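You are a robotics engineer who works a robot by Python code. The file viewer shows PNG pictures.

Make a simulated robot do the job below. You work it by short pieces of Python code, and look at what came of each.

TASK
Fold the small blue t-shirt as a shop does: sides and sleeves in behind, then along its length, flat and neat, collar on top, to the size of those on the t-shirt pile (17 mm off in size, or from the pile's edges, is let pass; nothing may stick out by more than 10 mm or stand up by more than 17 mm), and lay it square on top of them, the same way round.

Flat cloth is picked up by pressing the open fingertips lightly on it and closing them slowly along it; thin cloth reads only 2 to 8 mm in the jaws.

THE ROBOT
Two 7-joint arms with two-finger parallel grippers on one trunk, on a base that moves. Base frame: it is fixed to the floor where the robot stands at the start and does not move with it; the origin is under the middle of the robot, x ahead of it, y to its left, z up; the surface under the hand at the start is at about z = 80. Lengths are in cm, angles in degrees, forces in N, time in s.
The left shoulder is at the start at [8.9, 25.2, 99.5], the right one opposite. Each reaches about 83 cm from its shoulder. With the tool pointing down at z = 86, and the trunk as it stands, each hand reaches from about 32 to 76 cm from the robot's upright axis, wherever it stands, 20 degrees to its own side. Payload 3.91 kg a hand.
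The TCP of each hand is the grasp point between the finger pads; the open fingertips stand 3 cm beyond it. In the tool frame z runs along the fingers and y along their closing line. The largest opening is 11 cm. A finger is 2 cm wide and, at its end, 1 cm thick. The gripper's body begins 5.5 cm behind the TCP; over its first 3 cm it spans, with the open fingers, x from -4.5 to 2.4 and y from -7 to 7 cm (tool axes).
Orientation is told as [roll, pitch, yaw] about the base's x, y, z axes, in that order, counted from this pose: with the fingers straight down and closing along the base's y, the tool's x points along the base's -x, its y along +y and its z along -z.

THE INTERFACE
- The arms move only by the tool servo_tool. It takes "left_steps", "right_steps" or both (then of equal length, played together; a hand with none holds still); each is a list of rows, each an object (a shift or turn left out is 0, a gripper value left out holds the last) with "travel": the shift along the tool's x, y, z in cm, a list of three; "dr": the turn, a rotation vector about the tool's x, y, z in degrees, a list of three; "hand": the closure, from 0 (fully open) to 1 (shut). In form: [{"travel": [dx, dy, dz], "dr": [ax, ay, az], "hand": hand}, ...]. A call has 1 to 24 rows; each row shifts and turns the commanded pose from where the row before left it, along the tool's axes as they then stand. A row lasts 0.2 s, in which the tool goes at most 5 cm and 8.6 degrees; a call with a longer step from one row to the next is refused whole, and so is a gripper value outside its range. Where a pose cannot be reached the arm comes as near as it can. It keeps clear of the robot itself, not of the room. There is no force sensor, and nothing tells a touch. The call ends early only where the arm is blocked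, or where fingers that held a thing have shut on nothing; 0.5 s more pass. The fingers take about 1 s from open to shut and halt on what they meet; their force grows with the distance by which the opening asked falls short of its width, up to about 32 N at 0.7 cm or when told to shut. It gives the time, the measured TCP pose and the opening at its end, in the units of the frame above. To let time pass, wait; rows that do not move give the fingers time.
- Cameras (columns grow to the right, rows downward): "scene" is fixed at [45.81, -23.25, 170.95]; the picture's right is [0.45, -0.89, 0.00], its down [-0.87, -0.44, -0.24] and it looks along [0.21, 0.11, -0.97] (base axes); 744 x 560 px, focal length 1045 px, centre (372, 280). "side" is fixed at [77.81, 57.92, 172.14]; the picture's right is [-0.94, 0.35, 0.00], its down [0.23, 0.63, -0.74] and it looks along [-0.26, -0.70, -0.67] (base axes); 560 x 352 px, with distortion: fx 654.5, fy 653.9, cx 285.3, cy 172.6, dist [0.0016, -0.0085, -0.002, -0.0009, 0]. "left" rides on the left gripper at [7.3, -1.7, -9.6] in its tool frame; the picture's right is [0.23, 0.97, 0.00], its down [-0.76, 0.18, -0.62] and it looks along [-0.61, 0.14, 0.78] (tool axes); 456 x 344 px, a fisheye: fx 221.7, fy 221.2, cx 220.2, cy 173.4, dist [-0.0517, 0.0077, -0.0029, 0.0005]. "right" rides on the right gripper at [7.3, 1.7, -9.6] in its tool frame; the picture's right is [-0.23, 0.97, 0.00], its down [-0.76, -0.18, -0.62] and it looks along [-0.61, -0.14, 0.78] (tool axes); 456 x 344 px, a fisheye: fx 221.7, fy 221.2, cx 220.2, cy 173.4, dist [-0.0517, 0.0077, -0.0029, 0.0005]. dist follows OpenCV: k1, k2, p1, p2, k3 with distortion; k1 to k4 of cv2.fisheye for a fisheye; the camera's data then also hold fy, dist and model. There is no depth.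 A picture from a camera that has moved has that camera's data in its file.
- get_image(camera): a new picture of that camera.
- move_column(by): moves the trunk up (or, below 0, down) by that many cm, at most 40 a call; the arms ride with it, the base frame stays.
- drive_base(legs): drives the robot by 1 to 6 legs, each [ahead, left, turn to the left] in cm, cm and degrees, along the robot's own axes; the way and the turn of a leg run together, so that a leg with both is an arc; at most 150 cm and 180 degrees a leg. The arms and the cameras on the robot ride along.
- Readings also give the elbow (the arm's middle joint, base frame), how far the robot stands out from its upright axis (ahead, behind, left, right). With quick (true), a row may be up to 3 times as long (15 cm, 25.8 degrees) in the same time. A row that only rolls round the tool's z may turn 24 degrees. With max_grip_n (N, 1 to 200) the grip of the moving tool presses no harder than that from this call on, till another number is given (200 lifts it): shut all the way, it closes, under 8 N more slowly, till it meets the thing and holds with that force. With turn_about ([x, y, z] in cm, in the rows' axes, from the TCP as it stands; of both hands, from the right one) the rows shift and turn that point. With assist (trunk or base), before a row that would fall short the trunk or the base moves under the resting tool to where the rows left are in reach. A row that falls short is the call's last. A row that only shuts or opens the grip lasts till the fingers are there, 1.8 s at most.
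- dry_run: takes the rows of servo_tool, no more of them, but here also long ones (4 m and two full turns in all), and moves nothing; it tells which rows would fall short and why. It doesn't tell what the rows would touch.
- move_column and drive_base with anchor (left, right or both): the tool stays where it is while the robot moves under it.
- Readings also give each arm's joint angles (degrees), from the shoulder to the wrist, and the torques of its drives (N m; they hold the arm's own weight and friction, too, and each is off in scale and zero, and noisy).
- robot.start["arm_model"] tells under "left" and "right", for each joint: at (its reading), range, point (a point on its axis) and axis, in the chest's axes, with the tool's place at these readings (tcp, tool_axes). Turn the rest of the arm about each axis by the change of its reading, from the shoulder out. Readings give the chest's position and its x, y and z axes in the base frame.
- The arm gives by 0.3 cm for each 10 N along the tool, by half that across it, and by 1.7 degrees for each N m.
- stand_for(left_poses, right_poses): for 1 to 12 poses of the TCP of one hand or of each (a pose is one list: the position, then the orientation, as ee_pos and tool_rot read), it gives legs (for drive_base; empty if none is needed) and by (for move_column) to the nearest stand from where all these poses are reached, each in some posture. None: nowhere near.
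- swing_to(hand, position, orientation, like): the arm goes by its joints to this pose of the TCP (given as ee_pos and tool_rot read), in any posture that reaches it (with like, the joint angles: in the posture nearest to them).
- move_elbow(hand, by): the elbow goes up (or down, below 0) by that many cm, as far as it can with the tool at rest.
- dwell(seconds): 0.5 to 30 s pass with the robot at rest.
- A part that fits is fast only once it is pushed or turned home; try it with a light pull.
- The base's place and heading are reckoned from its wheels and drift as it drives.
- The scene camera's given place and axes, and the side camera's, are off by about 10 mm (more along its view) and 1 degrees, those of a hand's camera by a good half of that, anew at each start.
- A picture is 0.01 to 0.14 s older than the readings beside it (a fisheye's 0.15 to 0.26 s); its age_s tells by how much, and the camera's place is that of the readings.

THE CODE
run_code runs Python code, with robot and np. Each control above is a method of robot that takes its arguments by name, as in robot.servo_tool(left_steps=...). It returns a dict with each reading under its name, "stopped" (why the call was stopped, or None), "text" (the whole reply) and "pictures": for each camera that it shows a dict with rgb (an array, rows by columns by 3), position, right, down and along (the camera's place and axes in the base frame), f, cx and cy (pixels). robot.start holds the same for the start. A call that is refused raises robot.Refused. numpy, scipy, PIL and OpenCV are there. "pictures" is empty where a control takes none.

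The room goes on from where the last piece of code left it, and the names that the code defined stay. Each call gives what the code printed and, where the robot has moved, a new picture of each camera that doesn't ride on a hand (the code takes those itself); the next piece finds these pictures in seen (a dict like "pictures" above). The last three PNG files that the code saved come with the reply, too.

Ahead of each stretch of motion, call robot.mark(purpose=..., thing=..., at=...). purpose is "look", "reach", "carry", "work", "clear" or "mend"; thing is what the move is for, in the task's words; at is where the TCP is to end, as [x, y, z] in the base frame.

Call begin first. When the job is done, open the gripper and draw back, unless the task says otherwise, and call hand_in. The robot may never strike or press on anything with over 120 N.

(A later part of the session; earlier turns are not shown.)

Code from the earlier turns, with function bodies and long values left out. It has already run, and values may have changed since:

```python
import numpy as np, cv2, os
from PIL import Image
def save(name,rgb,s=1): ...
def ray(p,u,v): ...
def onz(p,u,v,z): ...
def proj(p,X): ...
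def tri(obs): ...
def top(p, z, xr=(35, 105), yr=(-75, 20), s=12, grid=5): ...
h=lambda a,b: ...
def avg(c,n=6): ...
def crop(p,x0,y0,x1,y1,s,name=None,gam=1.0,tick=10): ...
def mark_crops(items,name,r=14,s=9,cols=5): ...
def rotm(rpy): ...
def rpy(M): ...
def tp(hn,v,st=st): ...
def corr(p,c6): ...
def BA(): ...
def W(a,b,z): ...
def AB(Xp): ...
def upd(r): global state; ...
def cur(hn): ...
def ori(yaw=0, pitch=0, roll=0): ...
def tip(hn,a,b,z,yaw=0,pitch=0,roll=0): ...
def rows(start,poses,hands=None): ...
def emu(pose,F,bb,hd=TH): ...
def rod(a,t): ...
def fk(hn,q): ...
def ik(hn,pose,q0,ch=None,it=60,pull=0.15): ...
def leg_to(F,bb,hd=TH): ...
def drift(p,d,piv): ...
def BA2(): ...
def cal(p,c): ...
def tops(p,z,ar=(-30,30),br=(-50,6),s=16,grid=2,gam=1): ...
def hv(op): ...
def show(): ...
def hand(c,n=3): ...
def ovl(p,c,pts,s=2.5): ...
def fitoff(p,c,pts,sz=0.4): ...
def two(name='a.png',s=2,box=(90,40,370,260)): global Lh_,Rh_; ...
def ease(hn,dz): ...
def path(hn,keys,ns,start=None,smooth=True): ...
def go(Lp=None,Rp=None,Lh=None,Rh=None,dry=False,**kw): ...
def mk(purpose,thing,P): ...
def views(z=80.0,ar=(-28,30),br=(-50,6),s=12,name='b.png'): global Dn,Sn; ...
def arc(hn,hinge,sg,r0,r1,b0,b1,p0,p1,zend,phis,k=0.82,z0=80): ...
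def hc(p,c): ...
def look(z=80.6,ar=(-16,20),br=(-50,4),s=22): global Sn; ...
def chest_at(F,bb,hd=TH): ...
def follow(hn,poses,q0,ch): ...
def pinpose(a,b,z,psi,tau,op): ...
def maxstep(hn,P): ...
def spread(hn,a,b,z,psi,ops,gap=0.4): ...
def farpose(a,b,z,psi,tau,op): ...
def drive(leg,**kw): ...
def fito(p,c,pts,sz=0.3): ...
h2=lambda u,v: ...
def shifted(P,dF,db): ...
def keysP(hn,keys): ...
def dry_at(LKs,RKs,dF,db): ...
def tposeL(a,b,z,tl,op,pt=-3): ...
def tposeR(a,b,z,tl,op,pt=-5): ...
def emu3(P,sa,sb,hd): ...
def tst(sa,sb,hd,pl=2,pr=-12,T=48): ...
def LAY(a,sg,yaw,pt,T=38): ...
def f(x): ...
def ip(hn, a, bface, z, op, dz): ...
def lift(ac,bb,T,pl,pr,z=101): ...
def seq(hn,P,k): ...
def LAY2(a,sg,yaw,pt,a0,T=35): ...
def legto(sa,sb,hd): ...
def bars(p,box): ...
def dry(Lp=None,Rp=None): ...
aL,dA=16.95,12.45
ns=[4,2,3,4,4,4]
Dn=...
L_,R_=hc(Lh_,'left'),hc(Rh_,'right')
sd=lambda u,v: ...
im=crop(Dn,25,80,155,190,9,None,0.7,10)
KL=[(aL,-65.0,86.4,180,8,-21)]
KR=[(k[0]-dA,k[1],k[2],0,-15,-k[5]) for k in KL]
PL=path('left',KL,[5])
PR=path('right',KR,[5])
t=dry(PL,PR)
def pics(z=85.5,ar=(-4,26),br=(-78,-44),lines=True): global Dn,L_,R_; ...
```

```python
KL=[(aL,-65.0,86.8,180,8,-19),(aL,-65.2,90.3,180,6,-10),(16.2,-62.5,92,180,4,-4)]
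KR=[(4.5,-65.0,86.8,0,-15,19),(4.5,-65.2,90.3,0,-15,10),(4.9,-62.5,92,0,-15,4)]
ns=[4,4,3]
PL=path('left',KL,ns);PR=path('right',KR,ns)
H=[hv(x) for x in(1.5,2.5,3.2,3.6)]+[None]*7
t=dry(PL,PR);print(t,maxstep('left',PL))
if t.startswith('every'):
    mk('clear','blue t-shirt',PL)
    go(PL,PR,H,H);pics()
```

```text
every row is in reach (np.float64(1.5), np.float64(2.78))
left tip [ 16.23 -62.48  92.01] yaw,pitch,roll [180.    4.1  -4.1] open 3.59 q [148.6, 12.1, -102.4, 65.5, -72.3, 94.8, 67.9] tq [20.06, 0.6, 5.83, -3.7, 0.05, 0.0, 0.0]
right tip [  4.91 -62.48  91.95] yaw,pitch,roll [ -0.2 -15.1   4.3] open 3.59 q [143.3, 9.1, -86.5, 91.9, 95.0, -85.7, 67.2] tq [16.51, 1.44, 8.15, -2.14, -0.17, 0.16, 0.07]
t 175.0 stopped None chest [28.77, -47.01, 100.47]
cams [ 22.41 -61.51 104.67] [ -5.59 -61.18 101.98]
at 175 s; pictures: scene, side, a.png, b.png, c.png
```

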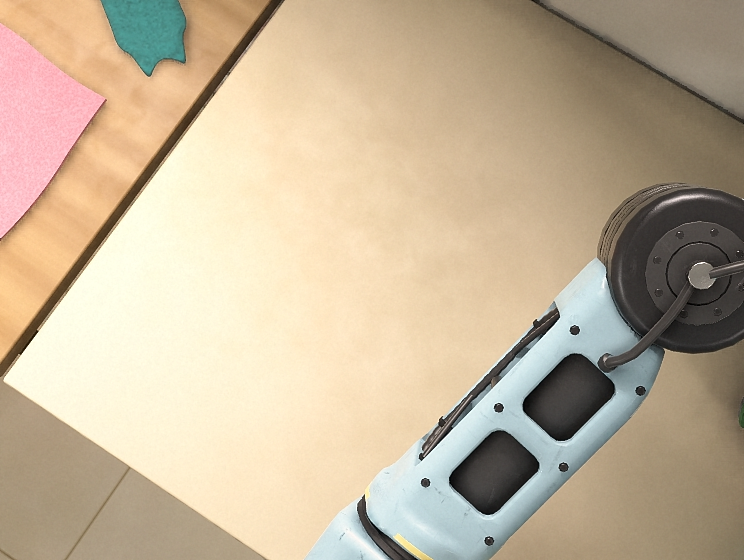

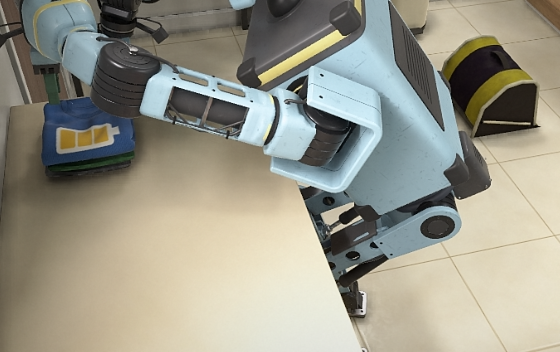

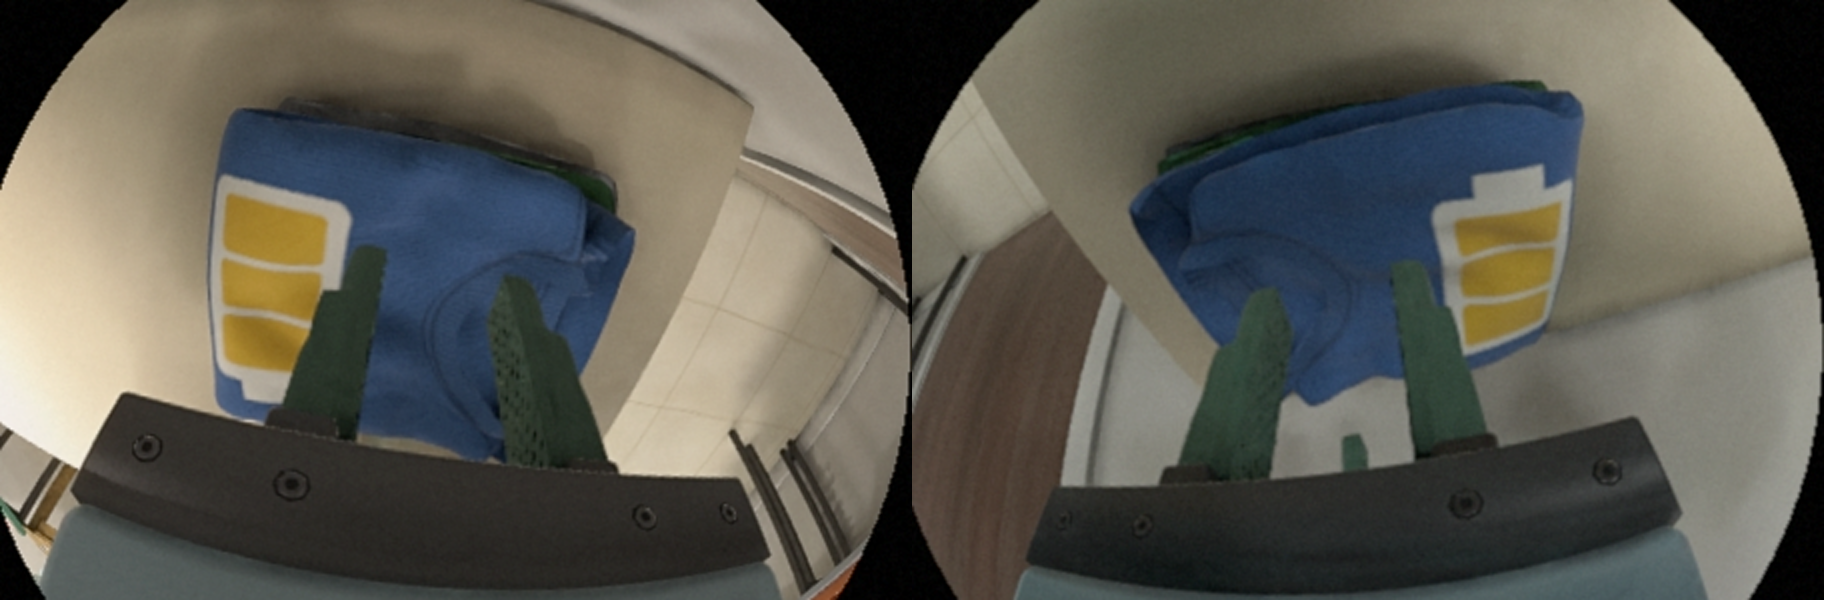

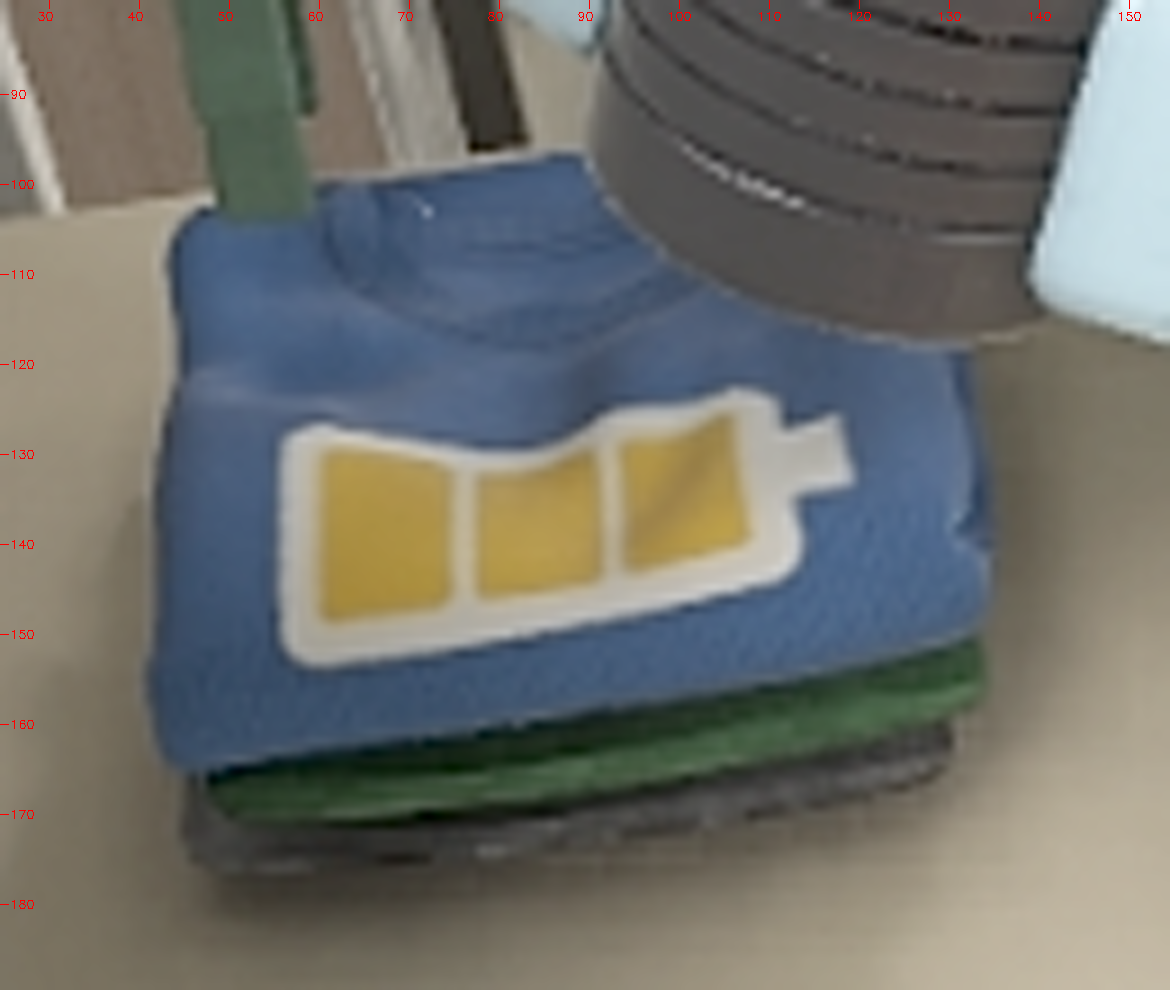

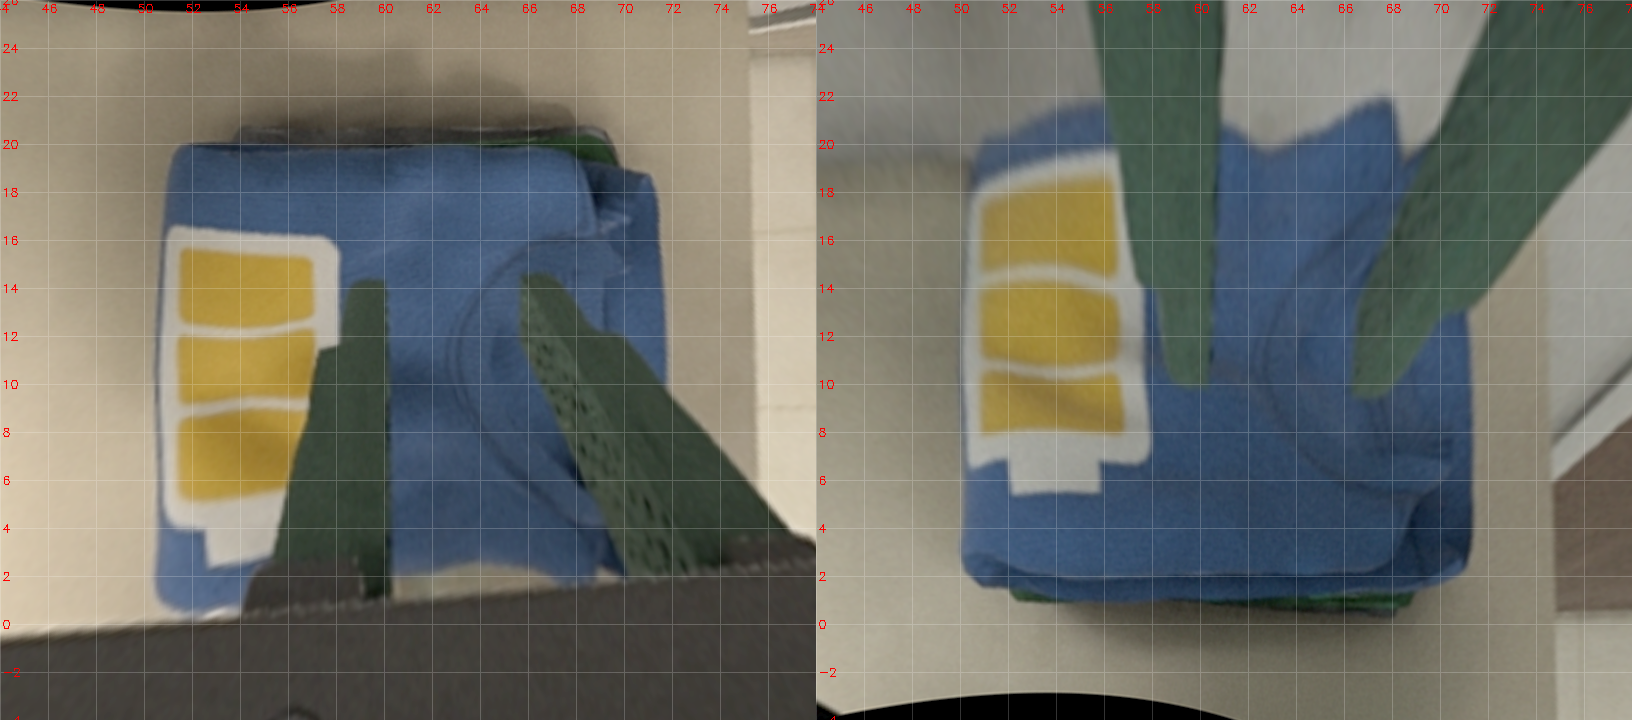

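```python
Lh_,Rh_=hand('left',8),hand('right',8);L_,R_=hc(Lh_,'left'),hc(Rh_,'right')
def enh(p,box,s,name,lo=1,hi=99,tick=10):
    x0,y0,x1,y1=box;q=dict(p);im=p['rgb'].astype(float);g=im[y0:y1,x0:x1]
    bl=(g[...,2]>g[...,0]*1.3)&(g[...,2]>g[...,1]*1.1);v=g[...,2][bl];l,h_=np.percentile(v,[lo,hi])
    q['rgb']=np.clip((im-l*0.3)/(h_*1.05-l*0.3)*255,0,255).astype(np.uint8)
    return crop(q,x0,y0,x1,y1,s,name,1.0,tick)
enh(Lh_,(95,40,330,240),6,'a.png');enh(Rh_,(100,30,345,215),6,'b.png')
Dn=cal(avg('side',8),'side');_=enh(Dn,(25,80,155,190),9,'c.png')
```

```text
at 175 s; pictures: a.png, b.png, c.png
```

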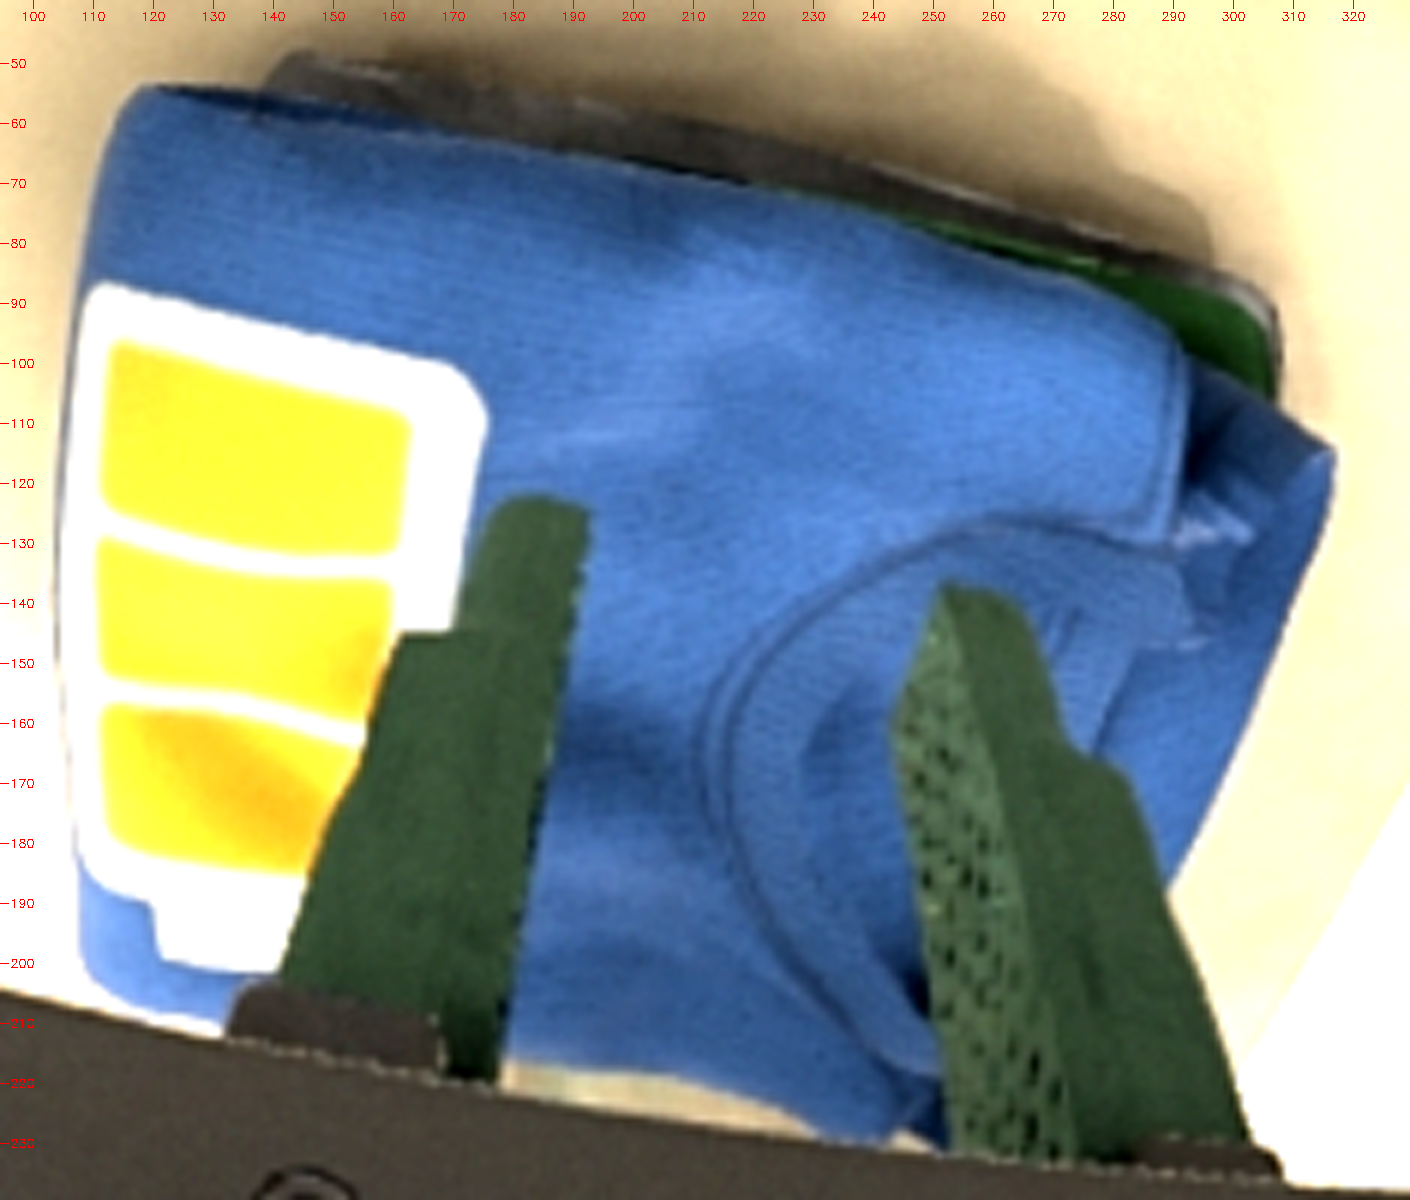

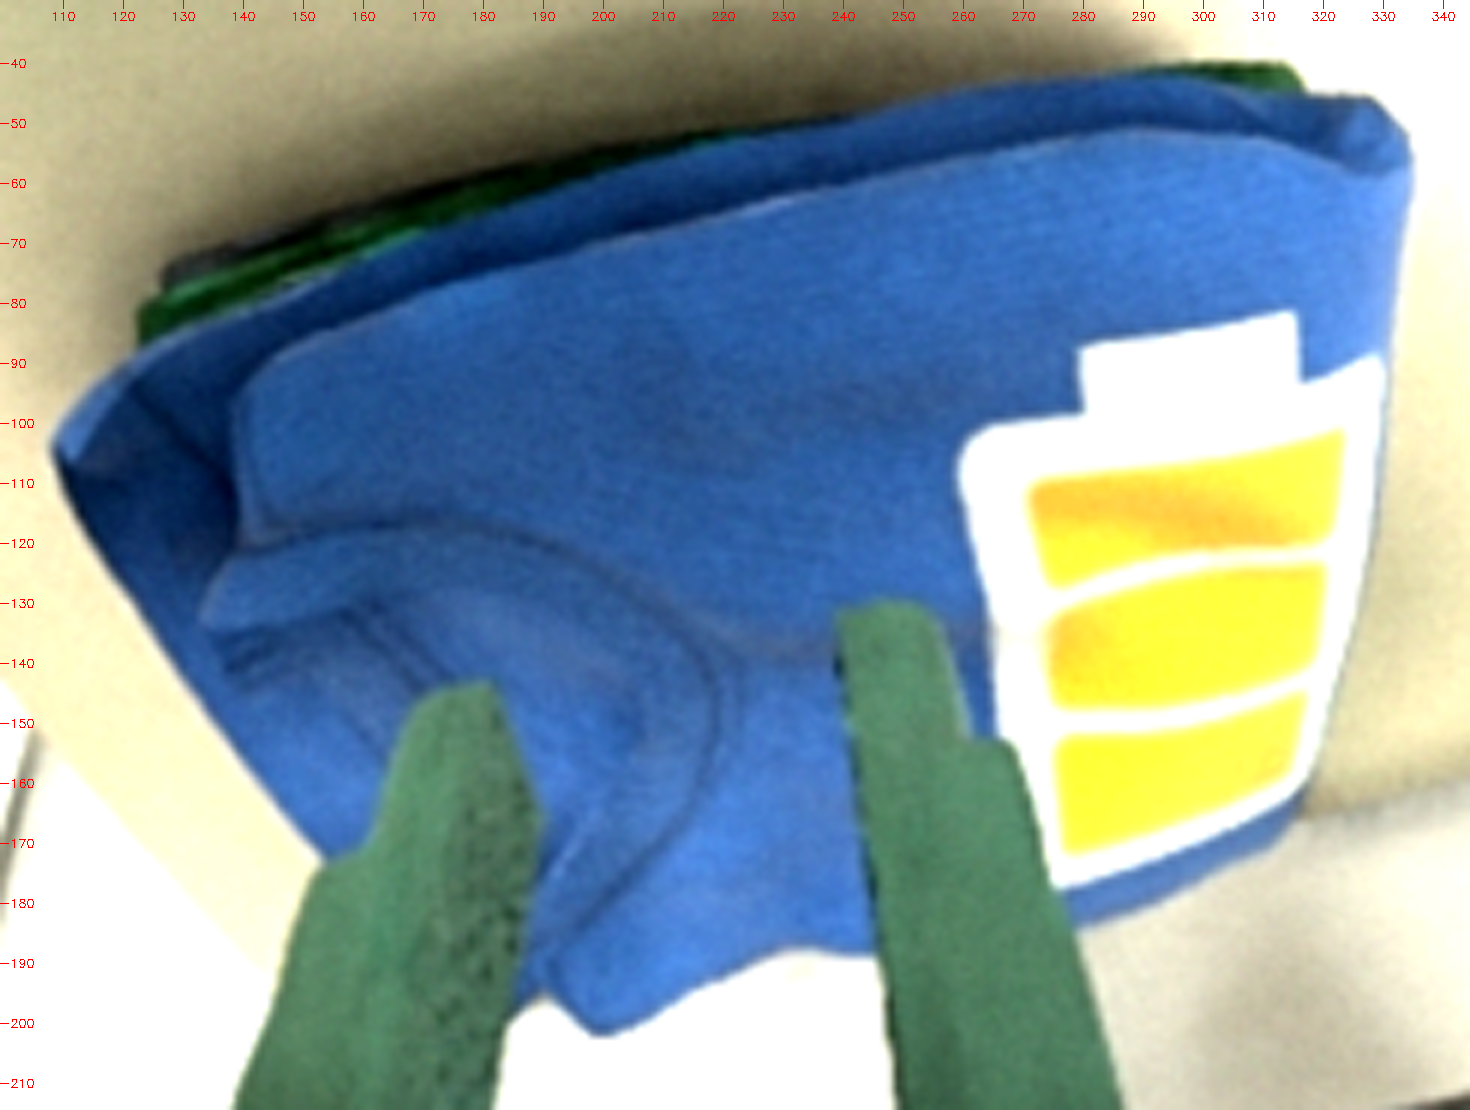

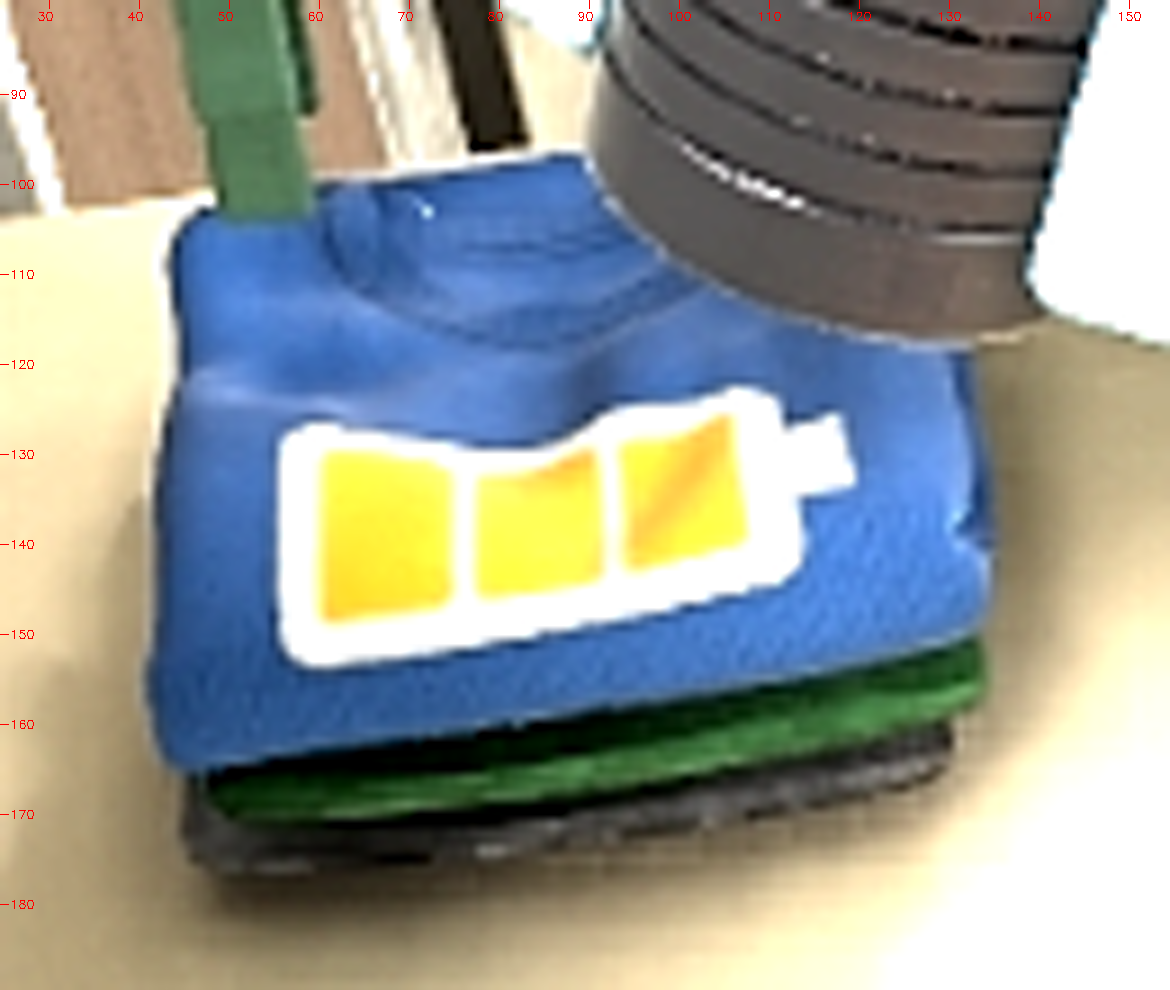

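```python
def t3(n,l=None,r=None,s=None):
    ob=([(L_,*l)] if l else [])+([(R_,*r)] if r else [])+([(Dn,*s)] if s else [])
    P,e=tri(ob);print(n,AB(P),e,('| LR',AB(tri(ob[:2])[0])) if len(ob)==3 else '');return AB(P)
t3('neck low',(213,168),(219,150),(85,117.5))
t3('far shoulder',(291,96),(199.5,202),(45,104))
t3('far neck/sh',(290,131),(191,194),(61,101))
t3('near neck/sh',(246,218),(141,120))
t3('near shoulder',(238,229),(142,91))
t3('far collar tip',(296,146),None,(72,102.5))
t3('far bar c/f',(163,108),(277,172),(60.5,129.5));t3('far bar c/n',(161,131),(275.5,152.5),(74.5,131.5));t3('far bar f/f',(113,96),(315,160),(60.5,148));t3('far bar f/n',(111,124),(317,144),(74.5,146))
t3('near bar f/f',(111,157),(322,119),(94,143));t3('near bar f/n',(113,180),(323.5,101),(107.5,139.5));t3('near bar c/f',None,(274,127.5),(93.5,128.5));t3('near bar c/n',None,(271,110),(105.5,125.5))
t3('knob f/n',(121,199),(315,81),(119,133));t3('knob c/n',None,(279.5,87.5),(117.5,125.5))
# hem edge: rays of L onto the plane through R's edge, and through side's edge
def edge_on(p,uvs,q,uv2):
    o,d1=ray(q,*uv2[0]);_,d2=ray(q,*uv2[1]);n=np.cross(d1,d2)
    for uv in uvs:
        o2,d=ray(p,*uv);print('  ',AB(o2+d*((o-o2)@n)/(d@n)))
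print('hem L/side');edge_on(L_,[(317,115),(308,146),(298,168),(289,187)],Dn,[(66,99.5),(86,96.7)])
print('hem R/side');edge_on(R_,[(108,104),(120,124),(137,151),(153,172)],Dn,[(66,99.5),(86,96.7)])
for z in(83.5,84.5,85.5):
    print(z,'L hem corner',AB(onz(L_,317,115,z)),'R hem corner',AB(onz(R_,108,104,z)),'R mid',AB(onz(R_,153,172,z)),'L mid',AB(onz(L_,289,187,z)))
print('green near sh corner',AB(onz(R_,122,80,82.2)),'green near fold corner',AB(onz(R_,314,40,82.2)),'green far sh',AB(onz(L_,302,93,82.4)))
```

```text
neck low [ 11.01 -62.68  86.16] [0.45, 0.14, 0.48] ('| LR', array([ 10.8 , -62.79,  86.54]))
far shoulder [ 19.45 -67.42  86.95] [0.3, 0.17, 0.34] ('| LR', array([ 19.73, -67.42,  86.71]))
far neck/sh [ 16.42 -67.98  87.13] [0.56, 0.45, 0.55] ('| LR', array([ 16.83, -67.99,  87.18]))
near neck/sh [  4.76 -68.4   86.23] [0.16, 0.16] 
near shoulder [  2.3  -67.74  85.76] [0.31, 0.31] 
far collar tip [ 14.24 -71.04  84.02] [0.11, 0.11] 
far bar c/f [ 15.91 -57.15  87.38] [0.25, 0.32, 0.16] ('| LR', array([ 15.93, -57.07,  87.2 ]))
far bar c/n [ 13.33 -57.06  86.5 ] [0.25, 0.3, 0.11] ('| LR', array([ 13.33, -57.01,  86.37]))
far bar f/f [ 16.02 -51.92  86.82] [0.26, 0.31, 0.14] ('| LR', array([ 16.02, -51.81,  86.65]))
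far bar f/n [ 13.21 -51.93  86.78] [0.16, 0.26, 0.2] ('| LR', array([ 13.11, -51.85,  86.63]))
near bar f/f [  9.39 -51.9   86.83] [0.2, 0.3, 0.23] ('| LR', array([  9.25, -51.82,  86.68]))
near bar f/n [  6.7  -52.18  87.13] [0.23, 0.23, 0.19] ('| LR', array([  6.55, -52.18,  87.12]))
near bar c/f [  9.43 -56.93  86.66] [0.13, 0.13] 
near bar c/n [  7.   -57.17  86.83] [0.11, 0.11] 
knob f/n [  4.3  -53.3   87.36] [0.11, 0.24, 0.22] ('| LR', array([  4.14, -53.25,  87.25]))
knob c/n [  4.59 -56.34  87.02] [0.1, 0.1] 
hem L/side
   [ 18.57 -71.36  84.88]
   [ 14.91 -72.11  84.38]
   [ 12.   -72.2   84.33]
   [  9.19 -72.32  84.25]
hem R/side
   [  2.61 -71.4   84.9 ]
   [  5.33 -71.51  84.82]
   [  9.66 -71.73  84.66]
   [ 13.64 -71.52  84.79]
83.5 L hem corner [ 18.3  -72.05  83.5 ] R hem corner [  3.28 -72.24  83.5 ] R mid [ 15.09 -72.3   83.5 ] L mid [  8.7  -72.72  83.5 ]
84.5 L hem corner [ 18.5  -71.56  84.5 ] R hem corner [  2.8  -71.64  84.5 ] R mid [ 13.97 -71.69  84.5 ] L mid [  9.35 -72.19  84.5 ]
85.5 L hem corner [ 18.69 -71.06  85.5 ] R hem corner [  2.32 -71.04  85.5 ] R mid [ 12.85 -71.09  85.5 ] L mid [ 10.   -71.66  85.5 ]
green near sh corner [  1.91 -70.18  82.2 ] green near fold corner [  2.29 -50.59  82.2 ] green far sh [ 19.82 -69.97  82.4 ]
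at 175 s; pictures: none, as the robot has not moved
```

```python
z0=85.1
KL=[(17.1,-63.7,88.3,180,6,0),(17.2,-63.9,z0,180,6,0),(17.2,-65.9,z0,180,6,0)]
KR=[(4.7,-63.7,88.3,0,-13,0),(4.7,-63.9,z0,0,-13,0),(4.7,-65.9,z0,0,-13,0)]
ns=[3,4,4]
PL=path('left',KL,ns);PR=path('right',KR,ns)
ext=dry(PL+[tip('left',17.2,-69,z0,180,6,0)],PR+[tip('right',4.7,-69,z0,0,-13,0)]);print(ext)
if ext.startswith('every'):
    mk('work','smooth the blue t-shirt on the pile',PL)
    go(PL,PR);pics()
```

```text
every row is in reach
left tip [ 17.16 -65.94  85.13] yaw,pitch,roll [179.8   6.   -0.1] open 3.59 q [142.2, 10.0, -104.6, 65.8, -76.4, 84.2, 69.9] tq [20.99, 1.44, 6.26, -2.65, 0.03, -0.2, 0.06]
right tip [  4.68 -65.9   85.1 ] yaw,pitch,roll [ -0.2 -13.1   0.3] open 3.59 q [138.4, 12.1, -92.4, 96.1, 90.0, -83.7, 68.0] tq [16.97, 1.16, 7.7, -1.35, -0.1, -0.17, 0.06]
t 177.6 stopped None chest [28.72, -47.03, 100.67]
cams [ 22.92 -64.11  97.92] [ -5.44 -63.69  95.4 ]
at 180 s; pictures: scene, side, a.png, b.png, c.png
```

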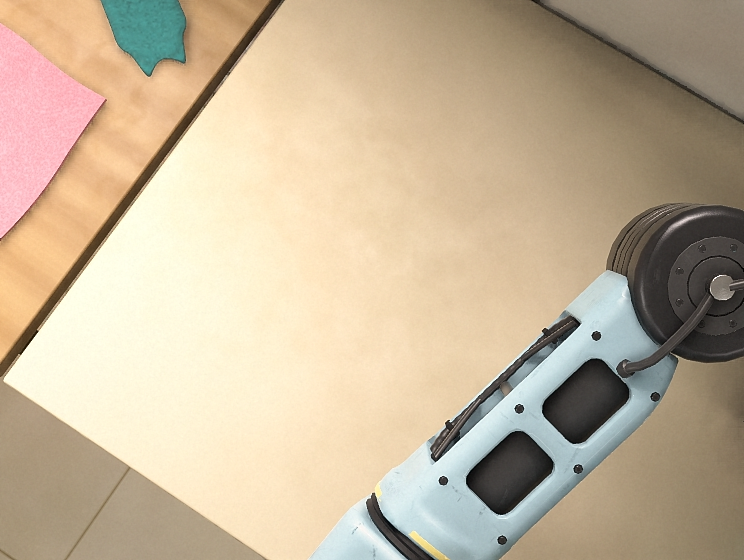

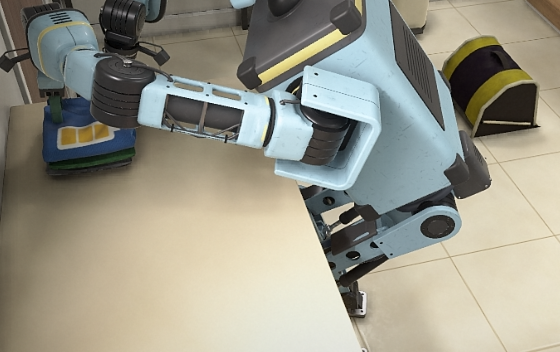

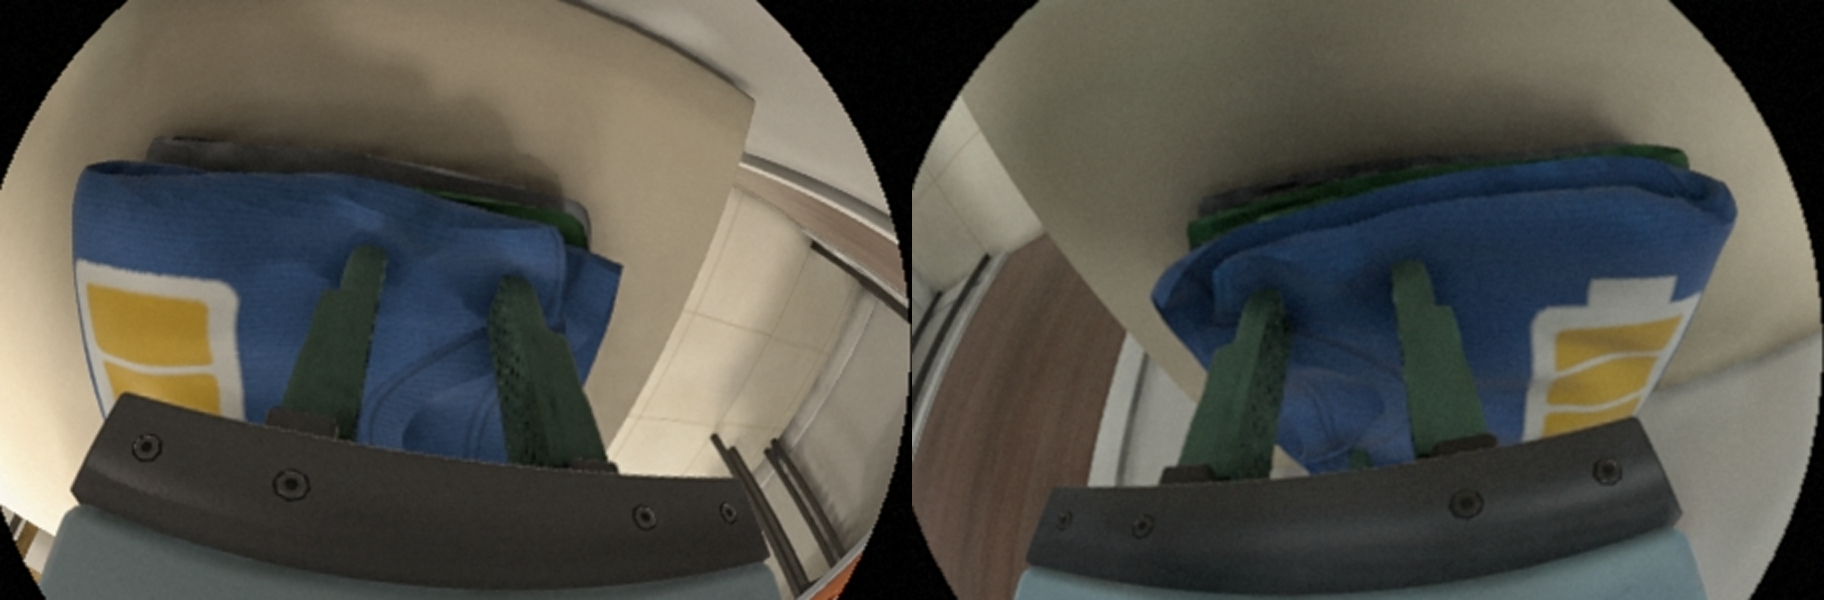

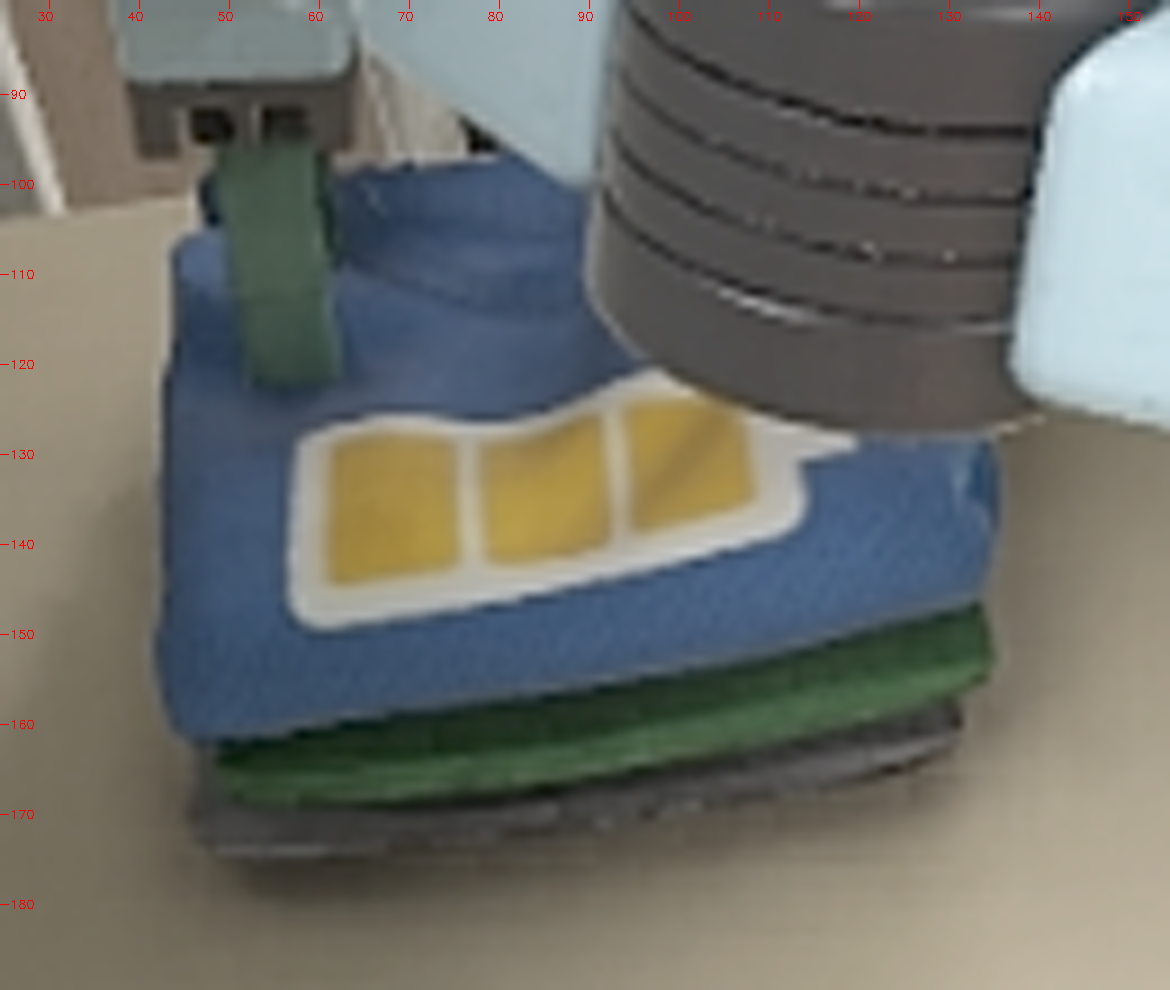

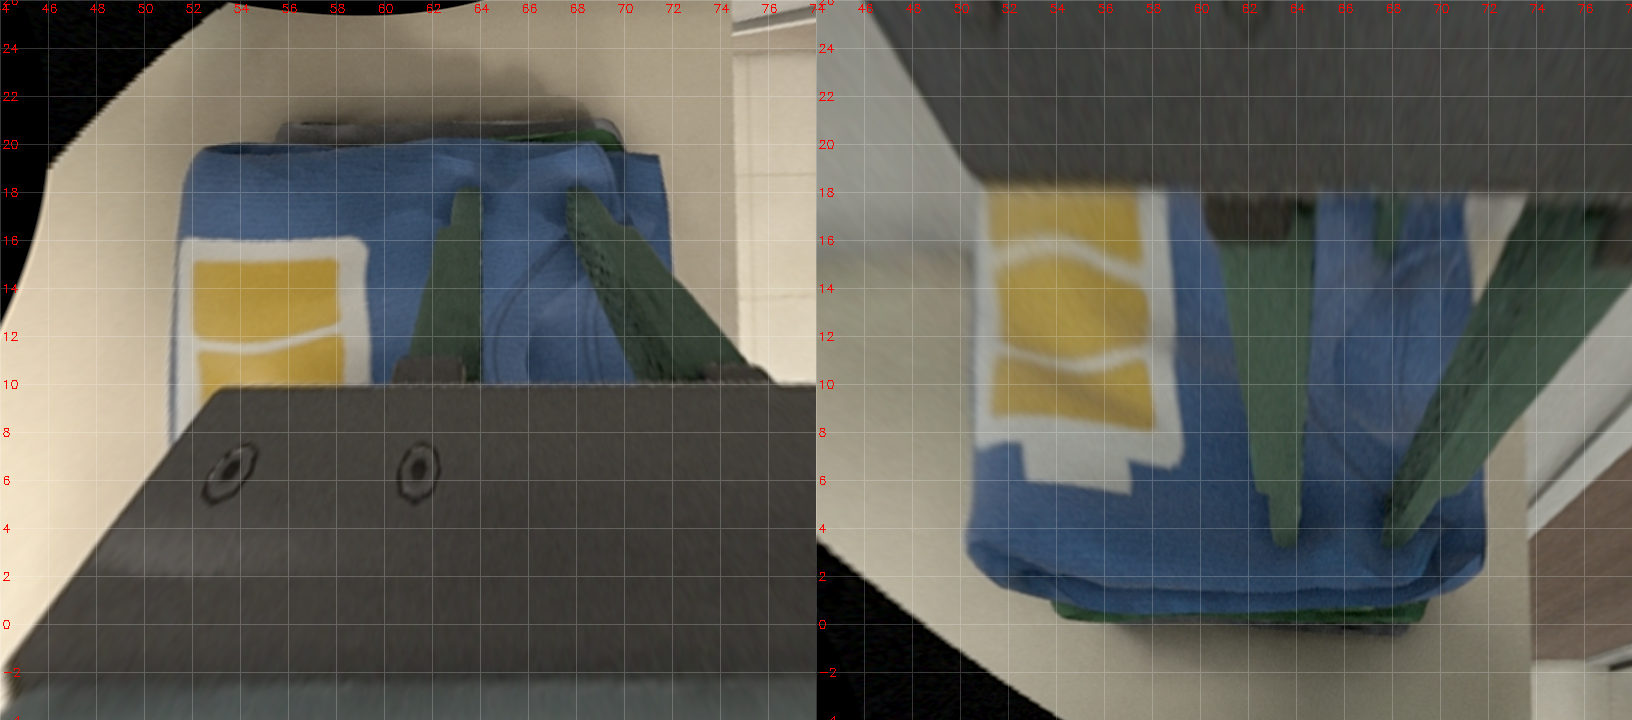

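```python
Lh_,Rh_=hand('left',8),hand('right',8);L_,R_=hc(Lh_,'left'),hc(Rh_,'right')
enh(Lh_,(25,55,325,235),5,'a.png');enh(Rh_,(105,55,420,240),5,'b.png')
Dn=cal(avg('side',8),'side');_=enh(Dn,(25,80,155,190),9,'c.png')
```

```text
at 180 s; pictures: a.png, b.png, c.png
```

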